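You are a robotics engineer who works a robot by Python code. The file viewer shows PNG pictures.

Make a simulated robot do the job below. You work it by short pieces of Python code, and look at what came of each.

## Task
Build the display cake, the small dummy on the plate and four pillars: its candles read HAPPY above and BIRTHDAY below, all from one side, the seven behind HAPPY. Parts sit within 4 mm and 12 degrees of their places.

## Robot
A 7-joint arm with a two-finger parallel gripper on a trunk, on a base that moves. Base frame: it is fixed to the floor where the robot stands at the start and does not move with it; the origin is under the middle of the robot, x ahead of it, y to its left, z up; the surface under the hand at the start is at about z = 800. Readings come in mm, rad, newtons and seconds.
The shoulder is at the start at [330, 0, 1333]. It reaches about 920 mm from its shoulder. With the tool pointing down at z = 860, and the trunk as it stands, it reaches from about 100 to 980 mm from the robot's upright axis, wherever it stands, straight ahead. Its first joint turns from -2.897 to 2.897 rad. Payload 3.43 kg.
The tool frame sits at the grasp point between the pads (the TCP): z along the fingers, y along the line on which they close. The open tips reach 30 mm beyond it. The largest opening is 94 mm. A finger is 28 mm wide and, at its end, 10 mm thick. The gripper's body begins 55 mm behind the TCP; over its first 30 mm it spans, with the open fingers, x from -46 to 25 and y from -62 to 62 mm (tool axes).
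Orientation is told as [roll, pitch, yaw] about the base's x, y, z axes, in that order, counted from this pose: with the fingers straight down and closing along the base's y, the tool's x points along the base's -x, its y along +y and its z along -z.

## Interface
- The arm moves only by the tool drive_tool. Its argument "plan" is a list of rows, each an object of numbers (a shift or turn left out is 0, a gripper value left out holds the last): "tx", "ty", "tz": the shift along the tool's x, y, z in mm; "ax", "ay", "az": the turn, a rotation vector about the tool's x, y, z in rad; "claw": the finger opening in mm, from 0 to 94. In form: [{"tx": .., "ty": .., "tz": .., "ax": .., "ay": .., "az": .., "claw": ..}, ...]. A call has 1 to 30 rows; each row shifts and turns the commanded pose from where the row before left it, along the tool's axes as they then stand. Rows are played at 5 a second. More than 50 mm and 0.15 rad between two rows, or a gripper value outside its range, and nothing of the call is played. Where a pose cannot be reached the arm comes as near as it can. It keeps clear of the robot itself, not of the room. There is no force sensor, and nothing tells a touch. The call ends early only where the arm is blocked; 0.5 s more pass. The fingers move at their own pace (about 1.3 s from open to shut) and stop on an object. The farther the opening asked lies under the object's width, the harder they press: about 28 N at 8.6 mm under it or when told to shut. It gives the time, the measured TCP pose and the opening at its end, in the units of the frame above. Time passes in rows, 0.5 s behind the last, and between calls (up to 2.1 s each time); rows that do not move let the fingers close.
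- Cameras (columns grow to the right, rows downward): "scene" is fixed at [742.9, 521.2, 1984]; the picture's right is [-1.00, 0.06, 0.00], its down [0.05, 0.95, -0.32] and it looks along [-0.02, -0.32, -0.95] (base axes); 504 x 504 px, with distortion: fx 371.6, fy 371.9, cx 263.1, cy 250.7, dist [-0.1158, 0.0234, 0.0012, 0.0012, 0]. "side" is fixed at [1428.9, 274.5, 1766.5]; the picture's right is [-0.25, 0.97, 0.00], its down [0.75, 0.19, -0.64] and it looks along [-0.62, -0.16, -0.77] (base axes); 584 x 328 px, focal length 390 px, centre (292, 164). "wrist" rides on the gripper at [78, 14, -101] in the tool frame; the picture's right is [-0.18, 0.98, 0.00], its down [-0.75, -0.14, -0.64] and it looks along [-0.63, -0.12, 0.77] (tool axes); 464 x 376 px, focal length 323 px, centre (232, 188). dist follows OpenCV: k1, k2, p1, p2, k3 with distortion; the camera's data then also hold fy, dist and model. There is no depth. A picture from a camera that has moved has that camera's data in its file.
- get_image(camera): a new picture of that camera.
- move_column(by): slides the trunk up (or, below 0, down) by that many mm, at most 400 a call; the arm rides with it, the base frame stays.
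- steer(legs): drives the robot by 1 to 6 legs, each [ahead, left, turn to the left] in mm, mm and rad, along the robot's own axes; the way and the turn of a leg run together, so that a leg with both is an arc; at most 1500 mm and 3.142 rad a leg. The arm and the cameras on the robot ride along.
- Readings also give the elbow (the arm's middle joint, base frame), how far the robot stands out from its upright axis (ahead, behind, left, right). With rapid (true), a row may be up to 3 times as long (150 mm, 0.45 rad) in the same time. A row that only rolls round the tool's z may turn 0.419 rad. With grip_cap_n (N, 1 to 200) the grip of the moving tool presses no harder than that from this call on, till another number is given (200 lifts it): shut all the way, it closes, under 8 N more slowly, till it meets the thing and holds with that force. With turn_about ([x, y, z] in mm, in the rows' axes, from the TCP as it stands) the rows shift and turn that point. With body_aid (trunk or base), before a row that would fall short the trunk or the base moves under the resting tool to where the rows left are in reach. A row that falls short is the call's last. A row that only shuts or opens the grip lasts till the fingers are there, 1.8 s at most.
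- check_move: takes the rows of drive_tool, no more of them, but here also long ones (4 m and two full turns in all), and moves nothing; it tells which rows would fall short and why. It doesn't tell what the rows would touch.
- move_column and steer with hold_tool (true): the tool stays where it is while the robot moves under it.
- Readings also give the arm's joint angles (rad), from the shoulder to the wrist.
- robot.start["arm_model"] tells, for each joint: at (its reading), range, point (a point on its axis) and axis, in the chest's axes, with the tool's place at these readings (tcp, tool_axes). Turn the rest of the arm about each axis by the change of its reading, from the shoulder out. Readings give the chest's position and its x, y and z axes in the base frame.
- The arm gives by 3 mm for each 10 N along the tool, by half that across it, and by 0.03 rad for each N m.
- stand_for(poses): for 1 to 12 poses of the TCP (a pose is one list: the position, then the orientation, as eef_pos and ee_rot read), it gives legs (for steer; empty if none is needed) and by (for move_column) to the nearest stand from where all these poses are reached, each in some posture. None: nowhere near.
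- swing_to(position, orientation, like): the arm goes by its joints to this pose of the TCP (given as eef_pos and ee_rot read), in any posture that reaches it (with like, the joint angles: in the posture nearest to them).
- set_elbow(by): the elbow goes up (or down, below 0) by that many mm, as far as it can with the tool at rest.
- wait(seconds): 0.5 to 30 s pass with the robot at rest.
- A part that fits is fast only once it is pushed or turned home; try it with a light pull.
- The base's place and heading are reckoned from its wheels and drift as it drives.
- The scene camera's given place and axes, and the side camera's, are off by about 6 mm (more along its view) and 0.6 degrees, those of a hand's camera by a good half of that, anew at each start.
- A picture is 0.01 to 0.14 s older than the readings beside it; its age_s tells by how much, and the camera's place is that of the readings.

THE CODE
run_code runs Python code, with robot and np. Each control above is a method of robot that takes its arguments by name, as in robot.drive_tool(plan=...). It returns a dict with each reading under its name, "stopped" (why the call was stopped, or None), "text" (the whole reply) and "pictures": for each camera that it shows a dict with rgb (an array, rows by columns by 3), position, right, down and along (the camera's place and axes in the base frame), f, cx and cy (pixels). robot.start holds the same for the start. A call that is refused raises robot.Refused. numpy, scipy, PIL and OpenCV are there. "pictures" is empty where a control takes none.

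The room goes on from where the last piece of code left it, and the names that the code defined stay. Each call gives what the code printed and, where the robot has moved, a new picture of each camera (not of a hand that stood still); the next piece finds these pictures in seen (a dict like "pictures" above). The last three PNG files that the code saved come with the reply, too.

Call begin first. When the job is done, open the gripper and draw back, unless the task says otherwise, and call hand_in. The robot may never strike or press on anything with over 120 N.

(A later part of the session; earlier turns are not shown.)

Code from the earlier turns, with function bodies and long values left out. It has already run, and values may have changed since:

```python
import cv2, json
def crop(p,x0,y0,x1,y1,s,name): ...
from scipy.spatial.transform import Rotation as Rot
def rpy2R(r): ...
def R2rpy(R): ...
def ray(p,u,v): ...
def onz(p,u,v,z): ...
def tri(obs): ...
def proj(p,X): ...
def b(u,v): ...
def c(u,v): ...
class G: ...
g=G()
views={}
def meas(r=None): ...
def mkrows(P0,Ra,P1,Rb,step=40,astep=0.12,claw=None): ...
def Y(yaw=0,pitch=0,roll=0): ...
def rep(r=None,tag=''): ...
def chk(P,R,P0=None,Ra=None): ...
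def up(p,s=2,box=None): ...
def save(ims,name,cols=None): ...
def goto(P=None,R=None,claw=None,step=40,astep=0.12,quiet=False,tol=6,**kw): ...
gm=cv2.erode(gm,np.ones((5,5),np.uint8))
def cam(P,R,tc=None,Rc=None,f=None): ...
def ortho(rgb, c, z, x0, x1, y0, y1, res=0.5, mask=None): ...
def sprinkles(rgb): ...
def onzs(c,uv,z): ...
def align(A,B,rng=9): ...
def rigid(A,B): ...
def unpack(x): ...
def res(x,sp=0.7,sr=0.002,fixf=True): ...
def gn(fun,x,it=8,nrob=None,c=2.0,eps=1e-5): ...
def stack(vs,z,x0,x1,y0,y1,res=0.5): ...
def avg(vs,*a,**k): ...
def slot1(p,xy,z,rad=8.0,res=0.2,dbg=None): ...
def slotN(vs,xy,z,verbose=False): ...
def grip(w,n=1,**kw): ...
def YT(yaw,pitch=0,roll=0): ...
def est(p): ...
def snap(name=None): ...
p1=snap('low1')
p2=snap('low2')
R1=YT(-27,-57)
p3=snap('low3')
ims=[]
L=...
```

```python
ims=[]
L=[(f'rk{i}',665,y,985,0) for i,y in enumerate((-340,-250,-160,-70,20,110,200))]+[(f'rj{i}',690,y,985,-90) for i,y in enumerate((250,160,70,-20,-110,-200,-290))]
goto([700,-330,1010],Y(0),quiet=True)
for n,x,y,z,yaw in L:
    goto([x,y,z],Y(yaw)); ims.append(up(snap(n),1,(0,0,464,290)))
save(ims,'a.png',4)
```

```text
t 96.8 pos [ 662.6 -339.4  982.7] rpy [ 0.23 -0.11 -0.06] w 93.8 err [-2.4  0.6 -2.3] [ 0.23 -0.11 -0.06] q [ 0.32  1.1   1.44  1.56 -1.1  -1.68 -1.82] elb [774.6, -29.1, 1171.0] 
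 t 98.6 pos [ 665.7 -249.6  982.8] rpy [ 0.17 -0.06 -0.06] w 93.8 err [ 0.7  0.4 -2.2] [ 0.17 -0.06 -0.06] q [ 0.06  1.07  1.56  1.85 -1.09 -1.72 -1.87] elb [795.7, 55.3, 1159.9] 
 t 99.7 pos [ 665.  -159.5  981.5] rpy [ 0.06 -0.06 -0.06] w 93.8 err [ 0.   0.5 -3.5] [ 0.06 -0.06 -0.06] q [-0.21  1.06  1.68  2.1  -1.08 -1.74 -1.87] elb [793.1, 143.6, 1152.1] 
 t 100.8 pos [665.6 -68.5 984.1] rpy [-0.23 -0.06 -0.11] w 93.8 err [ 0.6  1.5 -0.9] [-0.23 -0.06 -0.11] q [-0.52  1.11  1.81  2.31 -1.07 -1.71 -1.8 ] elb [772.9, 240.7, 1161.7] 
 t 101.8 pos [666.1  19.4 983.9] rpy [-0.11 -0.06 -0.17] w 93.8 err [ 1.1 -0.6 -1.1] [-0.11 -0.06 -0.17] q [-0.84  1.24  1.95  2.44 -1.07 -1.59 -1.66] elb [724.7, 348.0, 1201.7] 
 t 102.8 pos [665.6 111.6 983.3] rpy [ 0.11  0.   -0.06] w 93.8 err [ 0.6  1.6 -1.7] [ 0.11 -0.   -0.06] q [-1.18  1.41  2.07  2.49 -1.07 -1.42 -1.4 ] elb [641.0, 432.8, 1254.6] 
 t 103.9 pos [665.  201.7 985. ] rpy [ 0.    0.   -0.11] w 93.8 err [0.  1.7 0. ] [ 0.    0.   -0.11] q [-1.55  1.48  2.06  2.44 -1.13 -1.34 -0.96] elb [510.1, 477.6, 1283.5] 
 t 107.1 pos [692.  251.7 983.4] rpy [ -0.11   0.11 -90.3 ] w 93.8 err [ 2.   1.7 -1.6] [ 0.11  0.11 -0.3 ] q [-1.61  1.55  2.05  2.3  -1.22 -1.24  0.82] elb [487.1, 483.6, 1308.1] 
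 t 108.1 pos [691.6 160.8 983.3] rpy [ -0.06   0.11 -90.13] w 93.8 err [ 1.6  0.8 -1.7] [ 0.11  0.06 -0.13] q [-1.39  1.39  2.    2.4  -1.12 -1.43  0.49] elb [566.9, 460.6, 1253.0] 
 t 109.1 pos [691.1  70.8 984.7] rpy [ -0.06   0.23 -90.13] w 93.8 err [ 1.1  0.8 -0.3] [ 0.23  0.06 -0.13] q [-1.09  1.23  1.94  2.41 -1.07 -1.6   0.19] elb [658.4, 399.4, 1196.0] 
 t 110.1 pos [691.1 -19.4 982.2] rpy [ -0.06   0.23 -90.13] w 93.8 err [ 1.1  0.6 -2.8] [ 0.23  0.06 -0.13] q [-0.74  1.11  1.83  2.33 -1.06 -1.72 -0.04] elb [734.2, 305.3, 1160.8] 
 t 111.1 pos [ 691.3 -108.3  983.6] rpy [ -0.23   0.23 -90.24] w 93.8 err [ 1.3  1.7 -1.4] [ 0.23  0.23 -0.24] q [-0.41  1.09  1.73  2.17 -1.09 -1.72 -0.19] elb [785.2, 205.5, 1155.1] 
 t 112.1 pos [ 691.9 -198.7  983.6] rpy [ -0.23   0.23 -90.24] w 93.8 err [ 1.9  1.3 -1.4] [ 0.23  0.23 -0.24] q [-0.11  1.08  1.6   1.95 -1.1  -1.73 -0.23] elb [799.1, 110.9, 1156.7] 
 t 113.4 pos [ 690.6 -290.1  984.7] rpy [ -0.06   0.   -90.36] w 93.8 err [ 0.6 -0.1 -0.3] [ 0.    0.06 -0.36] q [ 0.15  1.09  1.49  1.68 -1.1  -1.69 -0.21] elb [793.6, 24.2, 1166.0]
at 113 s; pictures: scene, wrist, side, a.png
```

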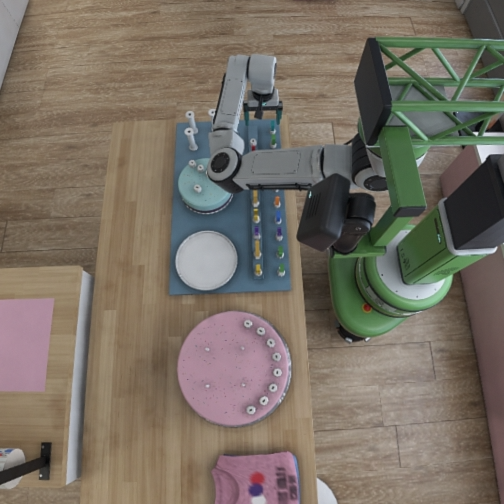

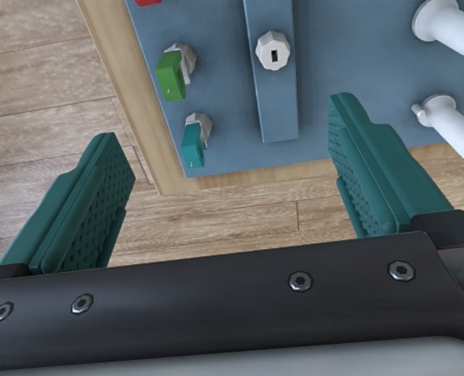

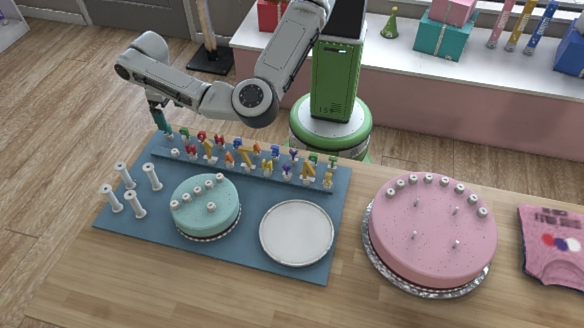

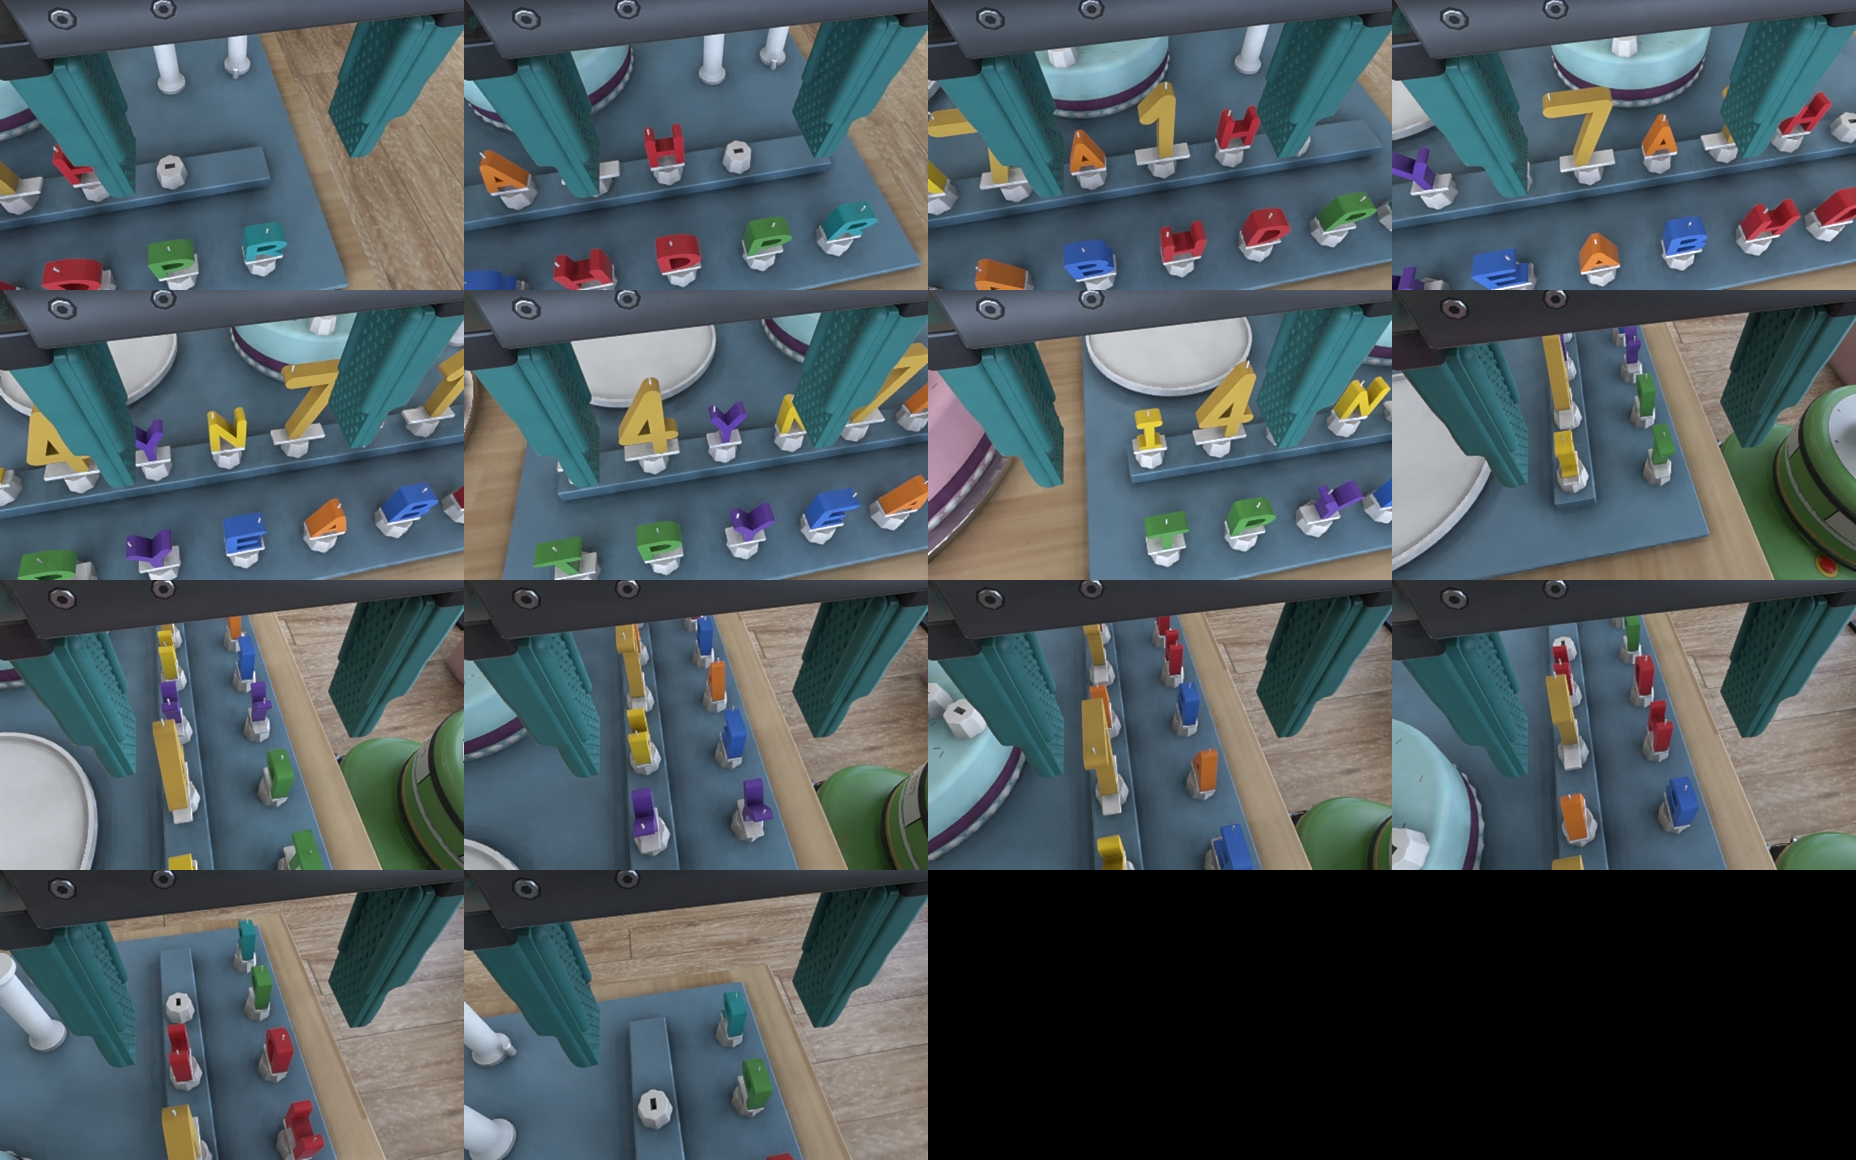

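```python
V=lambda *n:[views[k] for k in n]
for k,p in views.items():
    if k[:2] in('rk','rj','pl','du','pi','lo'):
        p['Pe'],p['Re']=est(p); p['Pe']=0.35*p['Pc']+0.65*p['P']; p['c']=cam(p['Pe'],p['Re'])
def upix(name,u,v,s=1,box=(0,0,464,290)):
    return (views[name]['c'],box[2]-0.5-(u+.5)/s,box[3]-0.5-(v+.5)/s)
Xe,e=tri([upix('rk0',170,165),upix('rk1',739-464,151),upix('rj5',179,1002-870),upix('rj6',654-464,1104-870)]); print(Xe,e)
print(slotN(V('rk0','rk1','rj5','rj6','pi1'),Xe[:2],Xe[2]))
du=V('du0','du1','du2','du3')
pp=[[(157,383),(685,370),(1207,382),(292,718)],[(191,397),(701,397),(1191,412),(257,741)],[(227,410),(719,427),(1175,444),(219,765)],[(266,426),(742,463),(1156,483),(176,792)],[(309,441),(767,505),(1132,530),(127,823)],[(187,478),(641,458),(1103,414),(174,705)]]
DU=[]
for q in pp:
    X,e=tri([upix('du0',q[0][0],q[0][1]-290),upix('du1',q[1][0]-464,q[1][1]-290),upix('du2',q[2][0]-928,q[2][1]-290),upix('du3',q[3][0],q[3][1]-580)])
    r=slotN(du,X[:2],X[2]); DU.append(r[0]); print(r)
DU=np.array(DU); print(np.linalg.norm(np.diff(DU[:,:2],axis=0),axis=1), np.linalg.norm(DU[5]-DU[2]))
def plane_img(p,O,U,Vv,nu,nv,res):
    ii,jj=np.mgrid[:nv,:nu]
    Xw=np.array(O)+jj[...,None]*res*np.array(U)+ii[...,None]*res*np.array(Vv)
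    uv=proj(p['c'],Xw.reshape(-1,3)).reshape(nv,nu,2).astype(np.float32)
    return cv2.remap(p['rgb'],uv[...,0],uv[...,1],cv2.INTER_CUBIC),cv2.remap(p.get('gm',gm),uv[...,0],uv[...,1],cv2.INTER_NEAREST)
def grid(im,x0,x1,y0,y1,res,step=10):
    im=im.copy()
    for x in np.arange(np.ceil(x0/step)*step,x1,step):
        i=int(round((x1-x)/res)); cv2.line(im,(0,i),(8,i),(255,255,0),1); cv2.putText(im,str(int(x)),(9,i+4),0,0.35,(255,255,0),1)
    for y in np.arange(np.ceil(y0/step)*step,y1,step):
        j=int(round((y1-y)/res)); cv2.line(im,(j,0),(j,8),(255,255,0),1); cv2.putText(im,str(int(y)),(j-12,18),0,0.35,(255,255,0),1)
    return im
out=[]
for z in (878,882,886): out.append(grid(avg(du,z,790,1000,-215,-10,0.4),790,1000,-215,-10,0.4,20))
save(out,'a.png')
```

```text
[ 725.05 -294.29  842.2 ] [1.04, 0.5, 0.83, 1.0]
(array([ 725.4 , -294.05,  842.72]), np.float64(-0.16191912494639382), np.float64(0.6463497783118392), array([8.12, 4.2 ]), [0.23, 0.29, 0.62, 0.69, 0.28])
(array([ 940.18, -179.24,  896.51]), np.float64(54.079961679443855), np.float64(0.8687664101670884), array([8.29, 4.31]), [0.43, 0.25, 0.38, 0.41])
(array([ 910.82, -158.24,  896.46]), np.float64(54.2735360242615), np.float64(0.3736688700263312), array([8.26, 4.3 ]), [0.38, 0.25, 0.4, 0.39])
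(array([ 881.38, -137.21,  896.46]), np.float64(53.91912283228231), np.float64(1.6385433032321257), array([8.21, 4.27]), [0.49, 0.22, 0.41, 0.48])
(array([ 852.12, -116.27,  896.32]), np.float64(54.16705750055719), np.float64(0.8394828308593002), array([8.2 , 4.29]), [0.31, 0.3, 0.45, 0.41])
(array([822.81, -95.29, 896.25]), np.float64(53.70670966702653), np.float64(0.39323109257916206), array([8.24, 4.26]), [0.23, 0.35, 0.5, 0.44])
(array([921.08, -81.84, 896.41]), np.float64(54.08417094721305), np.float64(0.6228700378473877), array([8.28, 4.26]), [0.27, 0.26, 0.44, 0.35])
[36.09 36.18 35.98 36.05 99.19] 68.13918376611774
at 113 s; pictures: a.png
```

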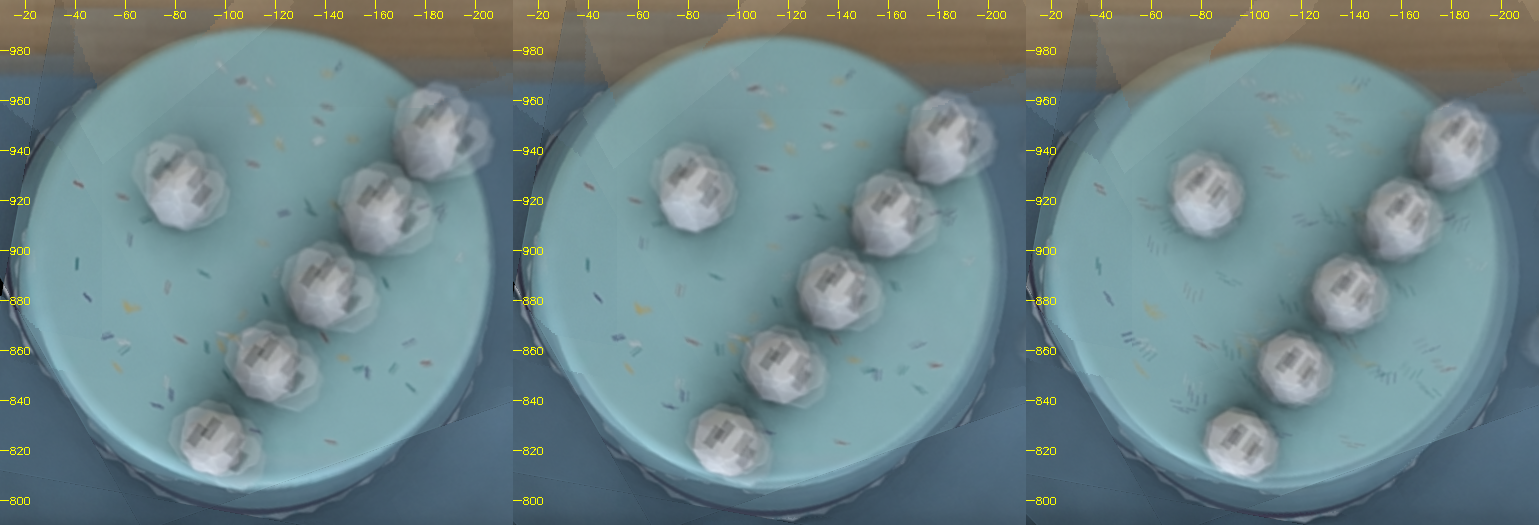

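```python
def face(p,x,y0,y1,z0,z1,res=0.25):
    im,m=plane_img(p,[x,y1,z1],[0,-1,0],[0,0,-1],int((y1-y0)/res),int((z1-z0)/res),res)
    return im,m
def faceavg(vs,x,y0,y1,z0,z1,res=0.25):
    a=[face(p,x,y0,y1,z0,z1,res) for p in vs]; ims=np.array([i[0] for i in a],np.float32); ms=np.array([i[1]>0 for i in a])
    return grid(((ims*ms[...,None]).sum(0)/np.maximum(ms.sum(0),1)[...,None]).astype(np.uint8),z0,z1,y0,y1,res,10)
rk=V(*[f'rk{i}' for i in range(7)])
save([faceavg(rk[1:5],x,-260,60,820,940) for x in (718,720,722)],'a.png',1)
save([faceavg(rk[0:5],x,-390,-70,805,885) for x in (650,652,654,656)],'b.png',1)
pl=V('pl0','pl1','pl2')
save([grid(avg(pl,z,785,1015,30,260,0.4),785,1015,30,260,0.4,20) for z in (822,826,830)],'c.png')
```

```text
at 113 s; pictures: a.png, b.png, c.png
```

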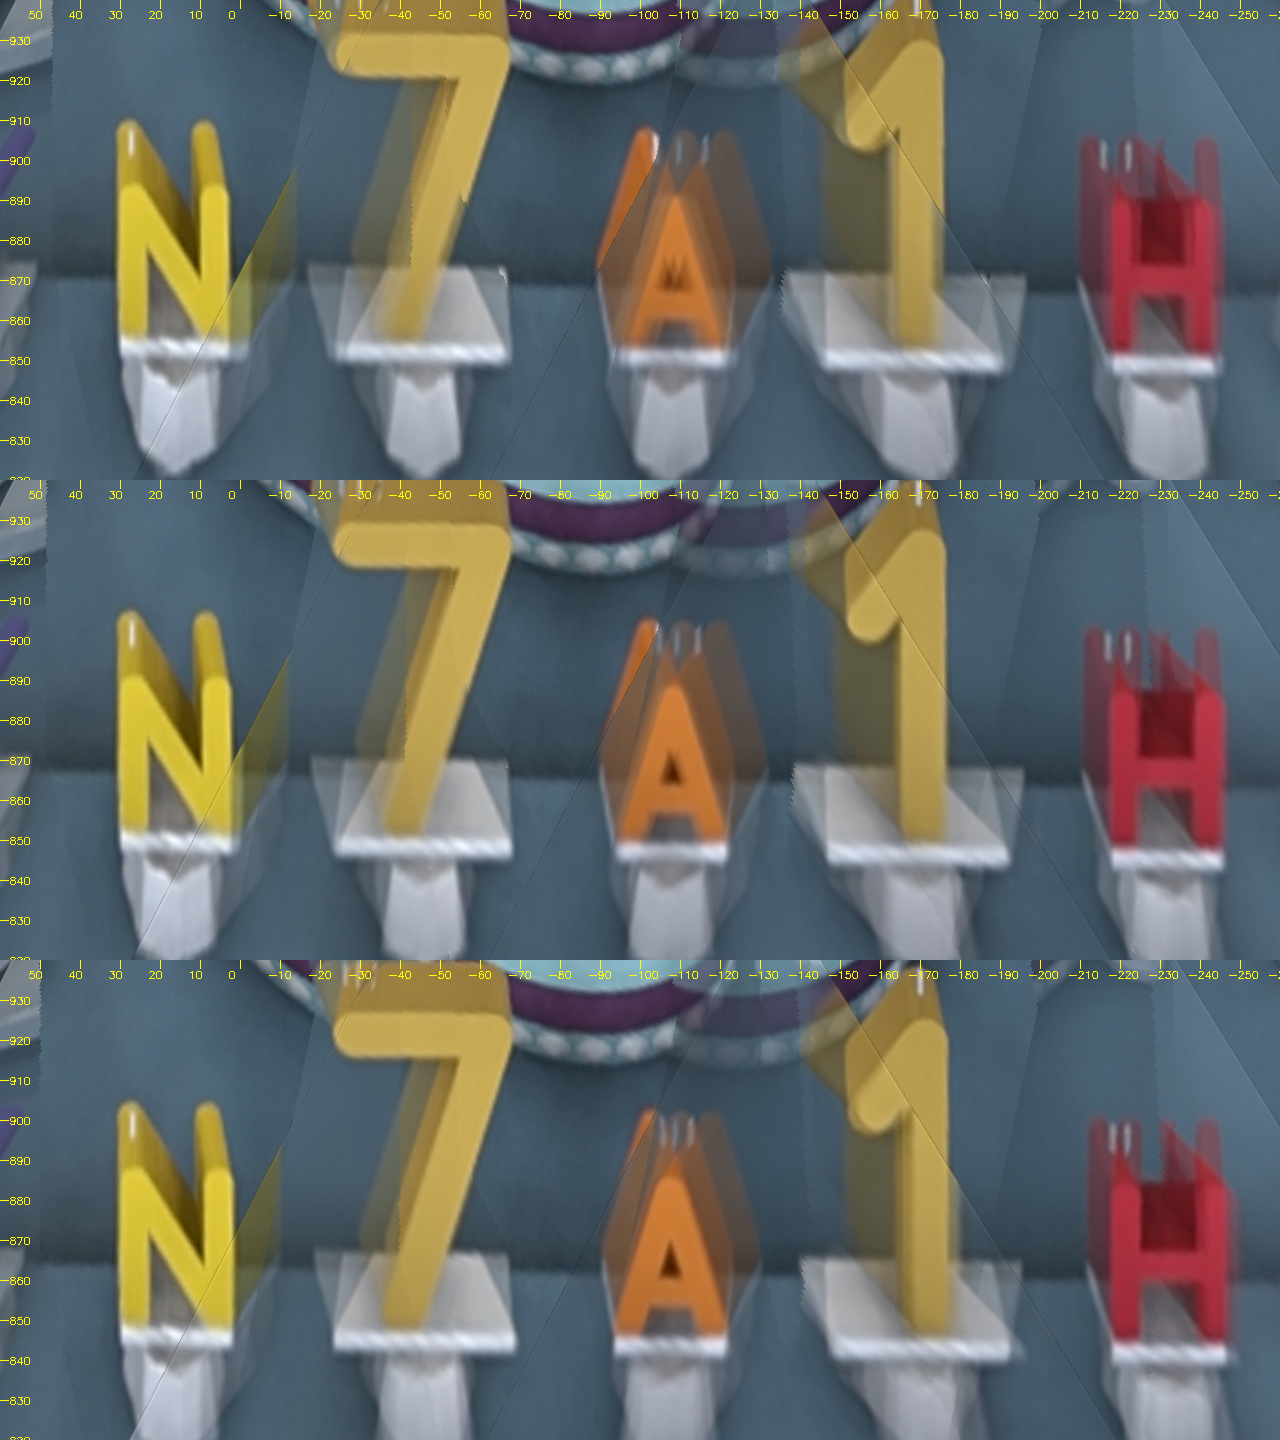

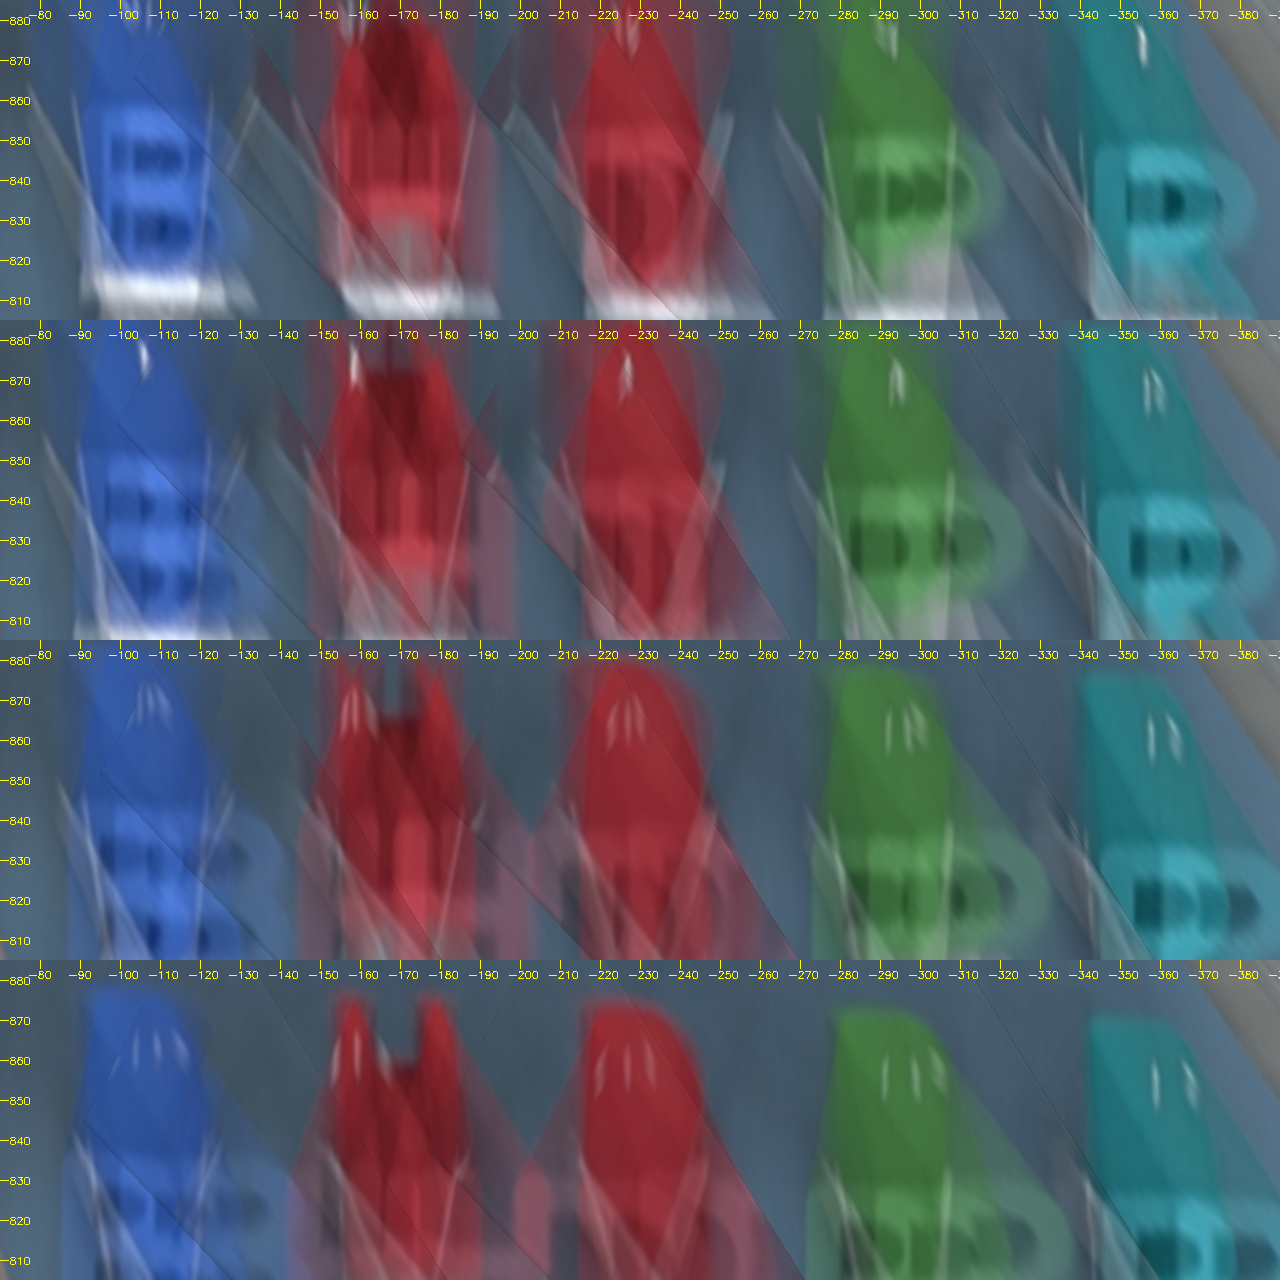

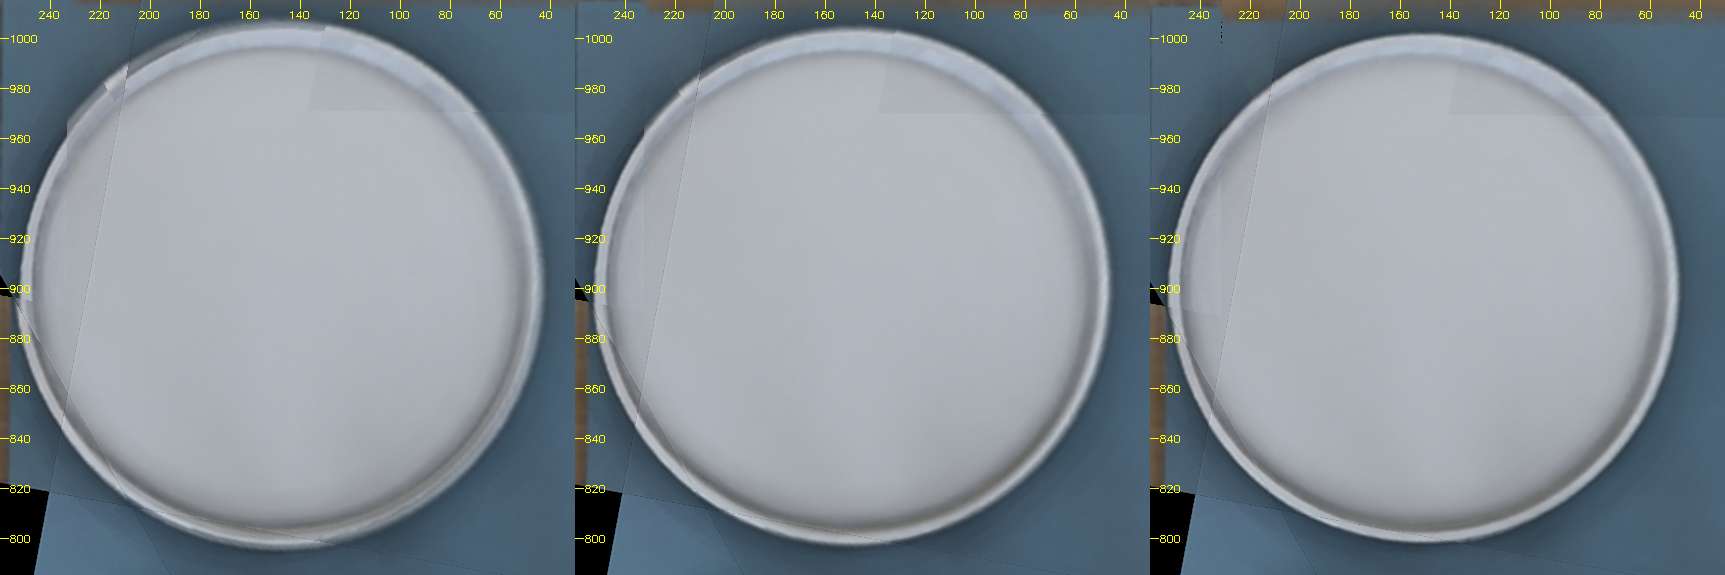

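```python
save([faceavg(rk[0:4],x,-390,-70,815,885) for x in (645,646,647)],'a.png',1)
save([faceavg(rk[3:7],x,-80,240,815,885) for x in (646,647,648,649)],'b.png',1)
save([faceavg(rk[4:7],x,-10,240,830,900) for x in (721,722,723)],'c.png',1)
```

```text
at 113 s; pictures: a.png, b.png, c.png
```

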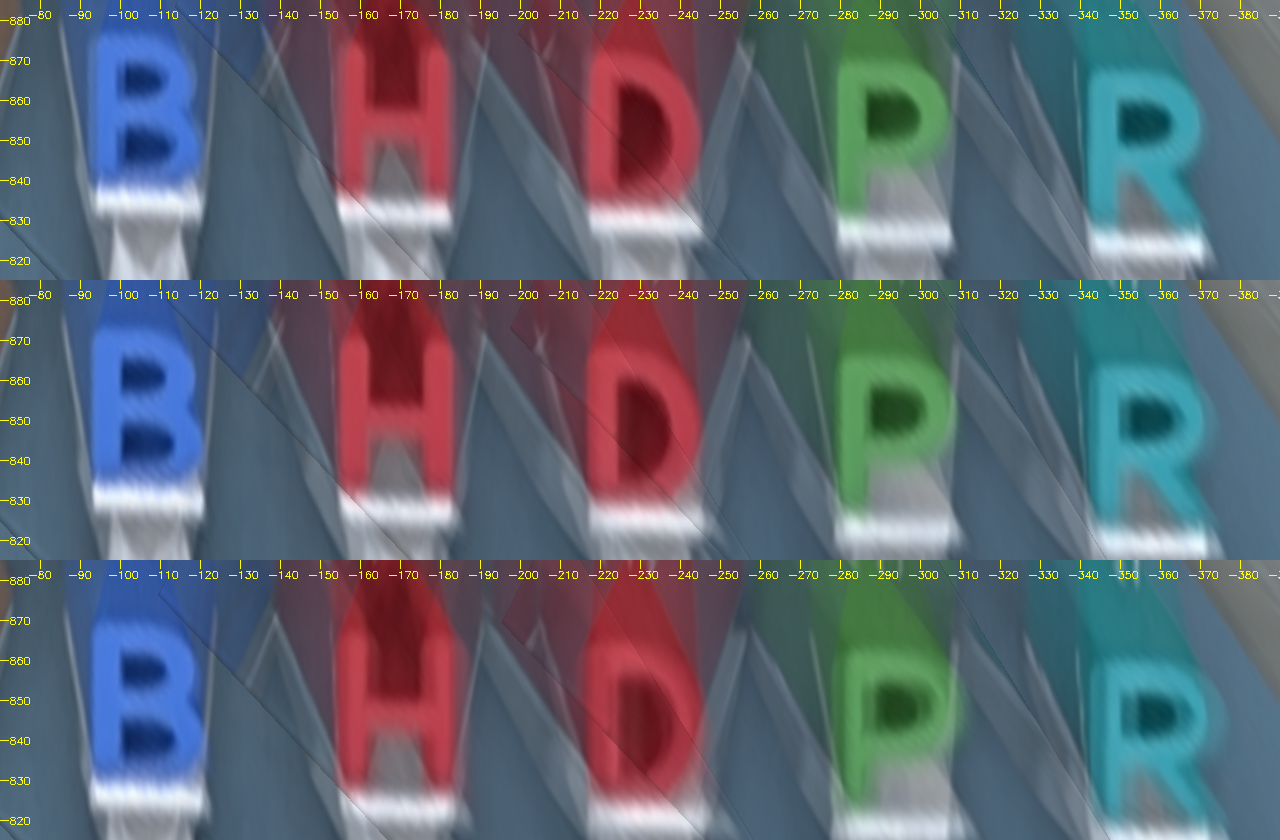

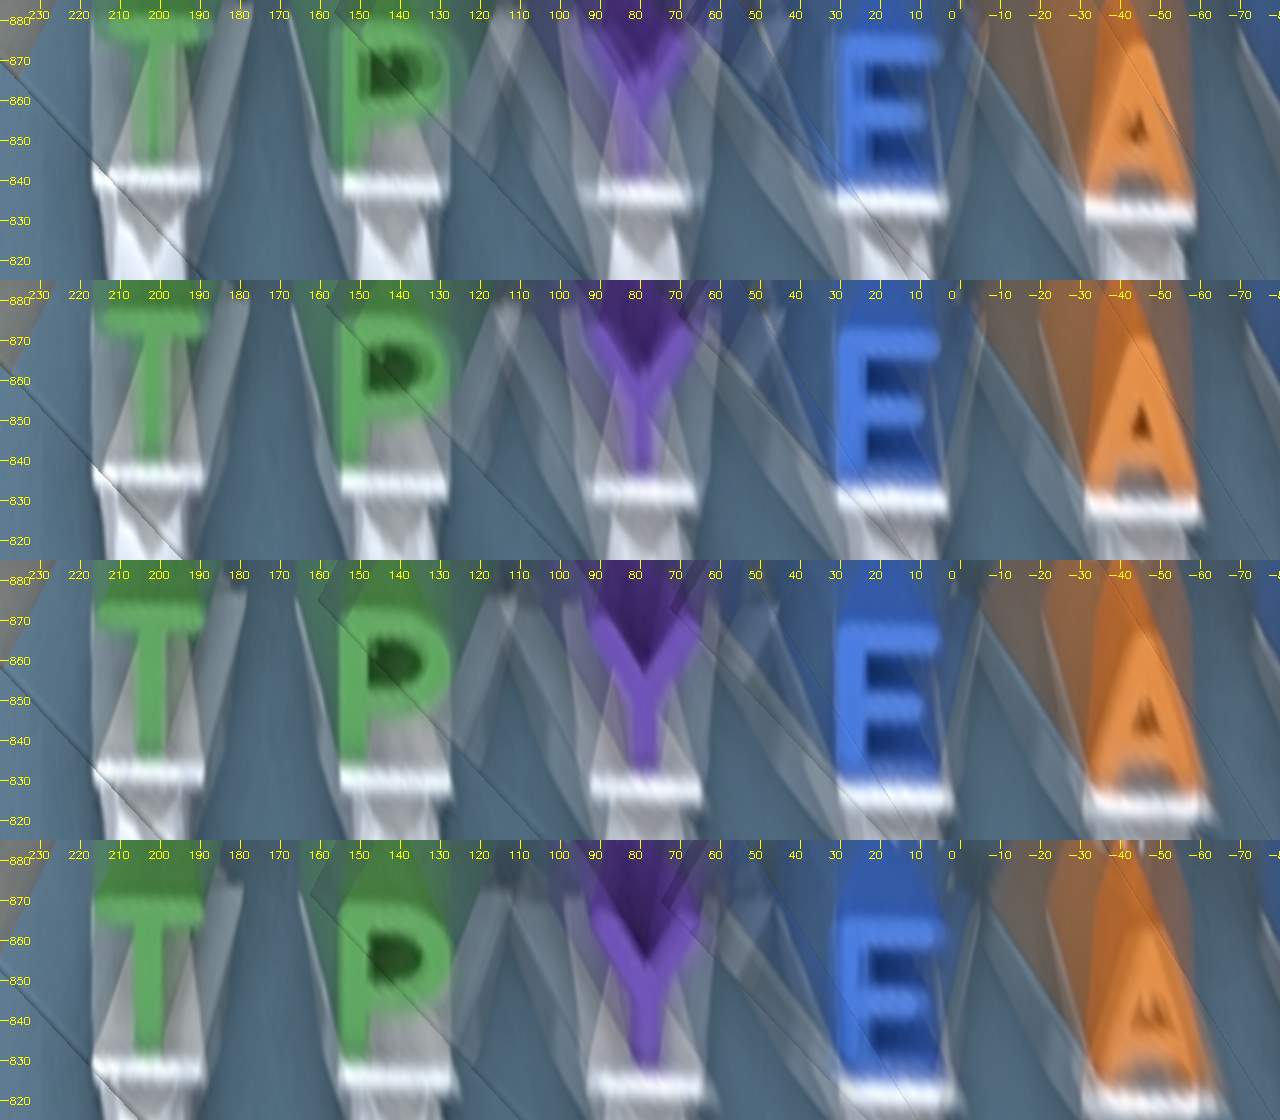

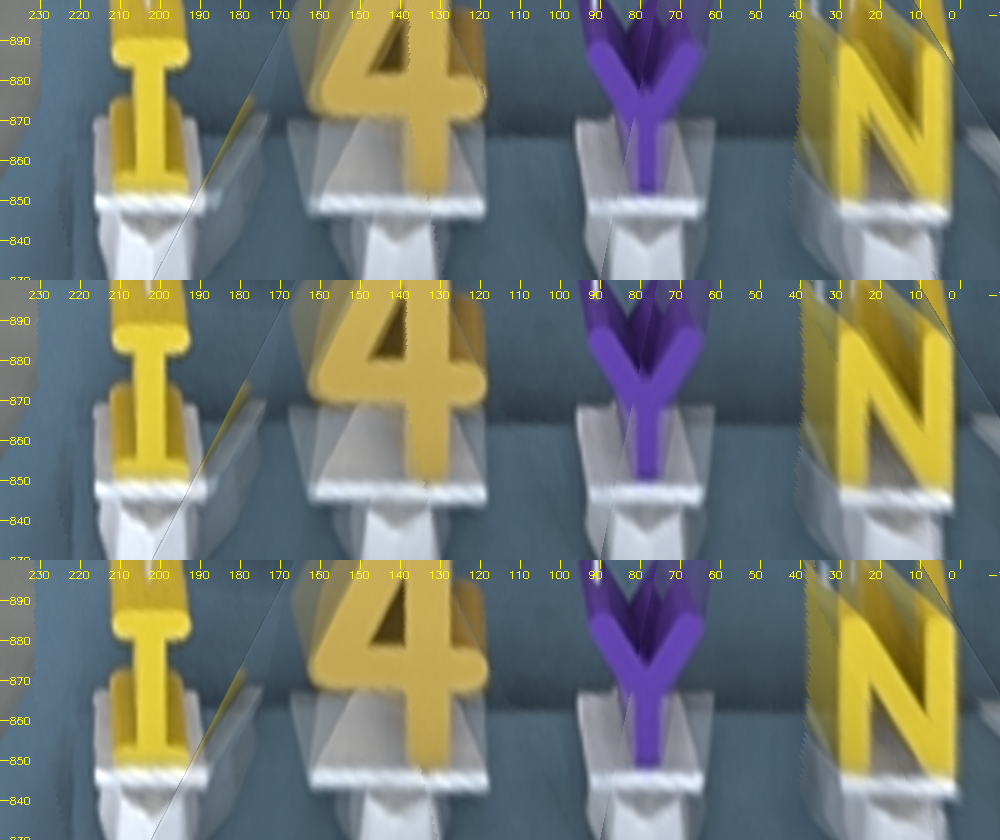

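```python
def rack(row,y):
    x=(650.4 if row==0 else 725.4)+0.008*(y+294)
    return np.array([x,y,826.9 if row==0 else 842.9])
SRC=dict(R=rack(0,-355.8),P1=rack(0,-293.7),D=rack(0,-231.4),H1=rack(0,-169.2),B=rack(0,-107),A1=rack(0,-45),Y1=rack(0,79),P2=rack(0,141),T=rack(0,203),
         H2=rack(1,-232),A2=rack(1,-107.7),S7=rack(1,-45.6),Y2=rack(1,78.4),I=rack(1,202.4))
RYAW=-0.46
def Rz(d): return Rot.from_euler('z',d,degrees=True).as_matrix()
def boxl(c,R,hx,hy,z0,z1):
    q=np.array([[hx,hy],[hx,-hy],[-hx,-hy],[-hx,hy],[hx,hy]],float)
    L=[c+np.c_[q,np.full(5,z)]@R.T for z in (z0,z1)]
    return L+[np.array([L[0][i],L[1][i]]) for i in range(4)]
def circ(c,r,n=72):
    t=np.linspace(0,2*np.pi,n+1); return np.array(c)+r*np.c_[np.cos(t),np.sin(t),0*t]
def ov(p,lines=(),s=4,box=(120,20,340,200),c=None,col=(255,255,0)):
    im=up(p,s,box).copy(); c=c or p['c']
    for L in lines:
        cl=col
        if isinstance(L,tuple): L,cl=L
        uv=proj(c,np.array(L)); q=(np.array([box[2]-.5,box[3]-.5])-uv)*s-.5
        cv2.polylines(im,[np.round(q*16).astype(np.int32)],False,cl,1,cv2.LINE_AA,4)
    return im
GH=45.
s=SRC['B']
goto([s[0],s[1],985],Y(-90+RYAW),claw=40,quiet=True)
goto(s+[0,0,GH+50]); p=snap('B_h')
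a1=ov(p,boxl(s,Rz(RYAW),6,14,0,3))
goto(s+[0,0,GH],step=15); p=snap('B_d')
a2=ov(p,boxl(s,Rz(RYAW),6,14,0,3))
save([a1,a2],'a.png')
```

```text
t 115.8 pos [ 653.1 -105.1  919.7] rpy [  0.23   0.06 -90.76] w 39.3 err [ 1.2  1.9 -2.2] [ 0.05 -0.23 -0.3 ] q [-0.4   1.06  1.93  2.16 -0.95 -1.59 -0.27] elb [776.1, 199.9, 1142.6] 
 t 117.1 pos [ 654.  -106.1  870.9] rpy [  0.23  -0.06 -90.76] w 39.3 err [ 2.1  0.9 -1. ] [-0.06 -0.23 -0.3 ] q [-0.41  1.02  2.02  2.06 -0.87 -1.49 -0.23] elb [766.3, 203.9, 1127.2]
at 117 s; pictures: scene, wrist, side, a.png
```

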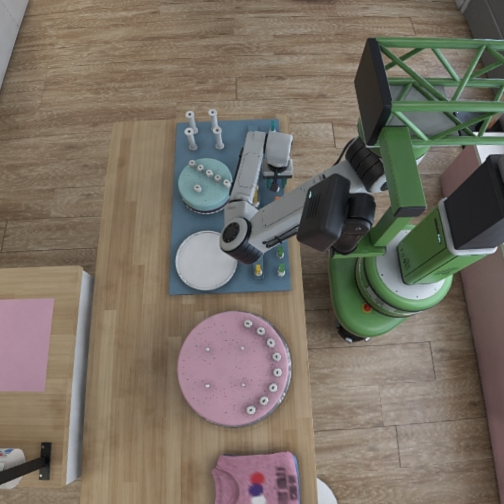

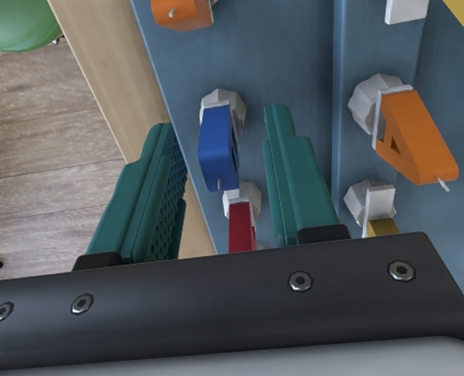

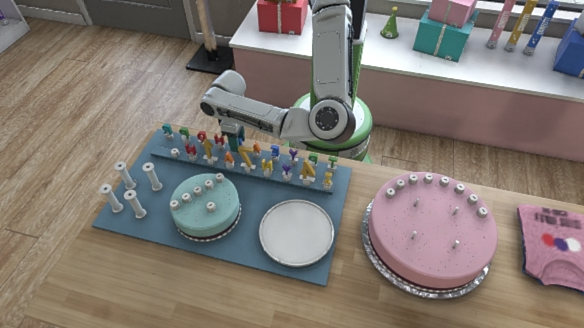

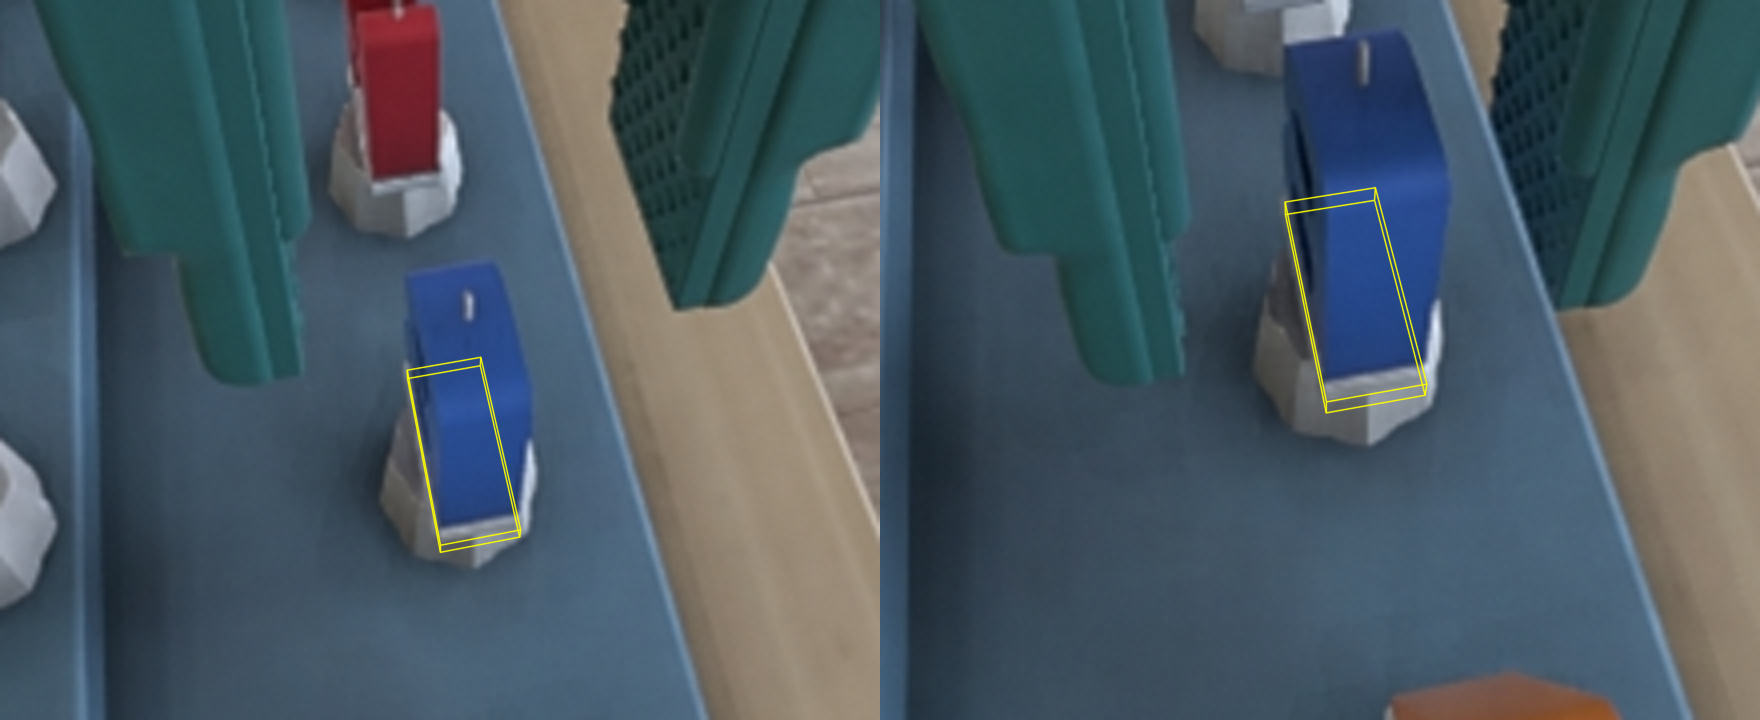

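```python
CT=cam(np.zeros(3),np.eye(3))
def px(u,v,s=4,box=(120,20,340,200)): return (box[2]-.5-(u+.5)/s,box[3]-.5-(v+.5)/s)
print([onz(CT,*px(*q),44) for q in ((443,392),(543,377))])
goto(g.P+[-1.2,-2.5,0.5]); p=snap('B_d2'); a1=ov(p,boxl(np.array([0,0,45.]),np.eye(3),14,6,-3,0),c=CT,s=6,box=(160,50,290,170))
grip(0); rep(); p=snap('B_c'); a2=ov(p,boxl(np.array([0,0,45.]),np.eye(3),14,6,-3,0),c=CT,s=6,box=(160,50,290,170))
goto(g.P+[0,0,6],step=3); p=snap('B_l1'); a3=ov(p,[],c=CT,s=6,box=(160,50,290,170))
goto(g.P+[0,0,44],step=6); p=snap('B_l2'); a4=ov(p,[],c=CT,s=6,box=(160,50,290,170))
save([a1,a2,a3,a4],'a.png',2)
```

```text
[array([11.44,  4.87, 44.  ]), array([11.71, -7.27, 44.  ])]
 t 117.7 pos [ 652.1 -107.7  871.3] rpy [  0.23  -0.06 -90.76] w 39.3 err [ 1.4  1.8 -1.1] [-0.06 -0.23 -0.3 ] q [-0.4   1.02  2.02  2.06 -0.87 -1.5  -0.24] elb [765.4, 200.4, 1126.3] 
grip 0 -> 15.4 [] None
 t 118.7 pos [ 652.2 -107.7  871. ] rpy [  0.23  -0.06 -90.76] w 15.4 err [ 1.5  1.8 -1.4] [-0.06 -0.23 -0.3 ] q [-0.4   1.02  2.02  2.06 -0.87 -1.5  -0.24] elb [765.4, 200.4, 1126.3] 
 t 119.4 pos [ 652.6 -108.3  876.6] rpy [  0.23   0.06 -90.76] w 15.4 err [ 1.9  1.2 -1.8] [ 0.05 -0.23 -0.3 ] q [-0.4   1.02  2.01  2.08 -0.88 -1.51 -0.24] elb [767.2, 202.9, 1127.7] 
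 t 121.3 pos [ 652.3 -108.2  919.8] rpy [  0.34  -0.06 -90.76] w 15.4 err [ 1.6  1.3 -2.6] [-0.06 -0.34 -0.3 ] q [-0.39  1.06  1.93  2.16 -0.95 -1.59 -0.27] elb [778.2, 199.7, 1140.0]
at 121 s; pictures: scene, wrist, side, a.png
```

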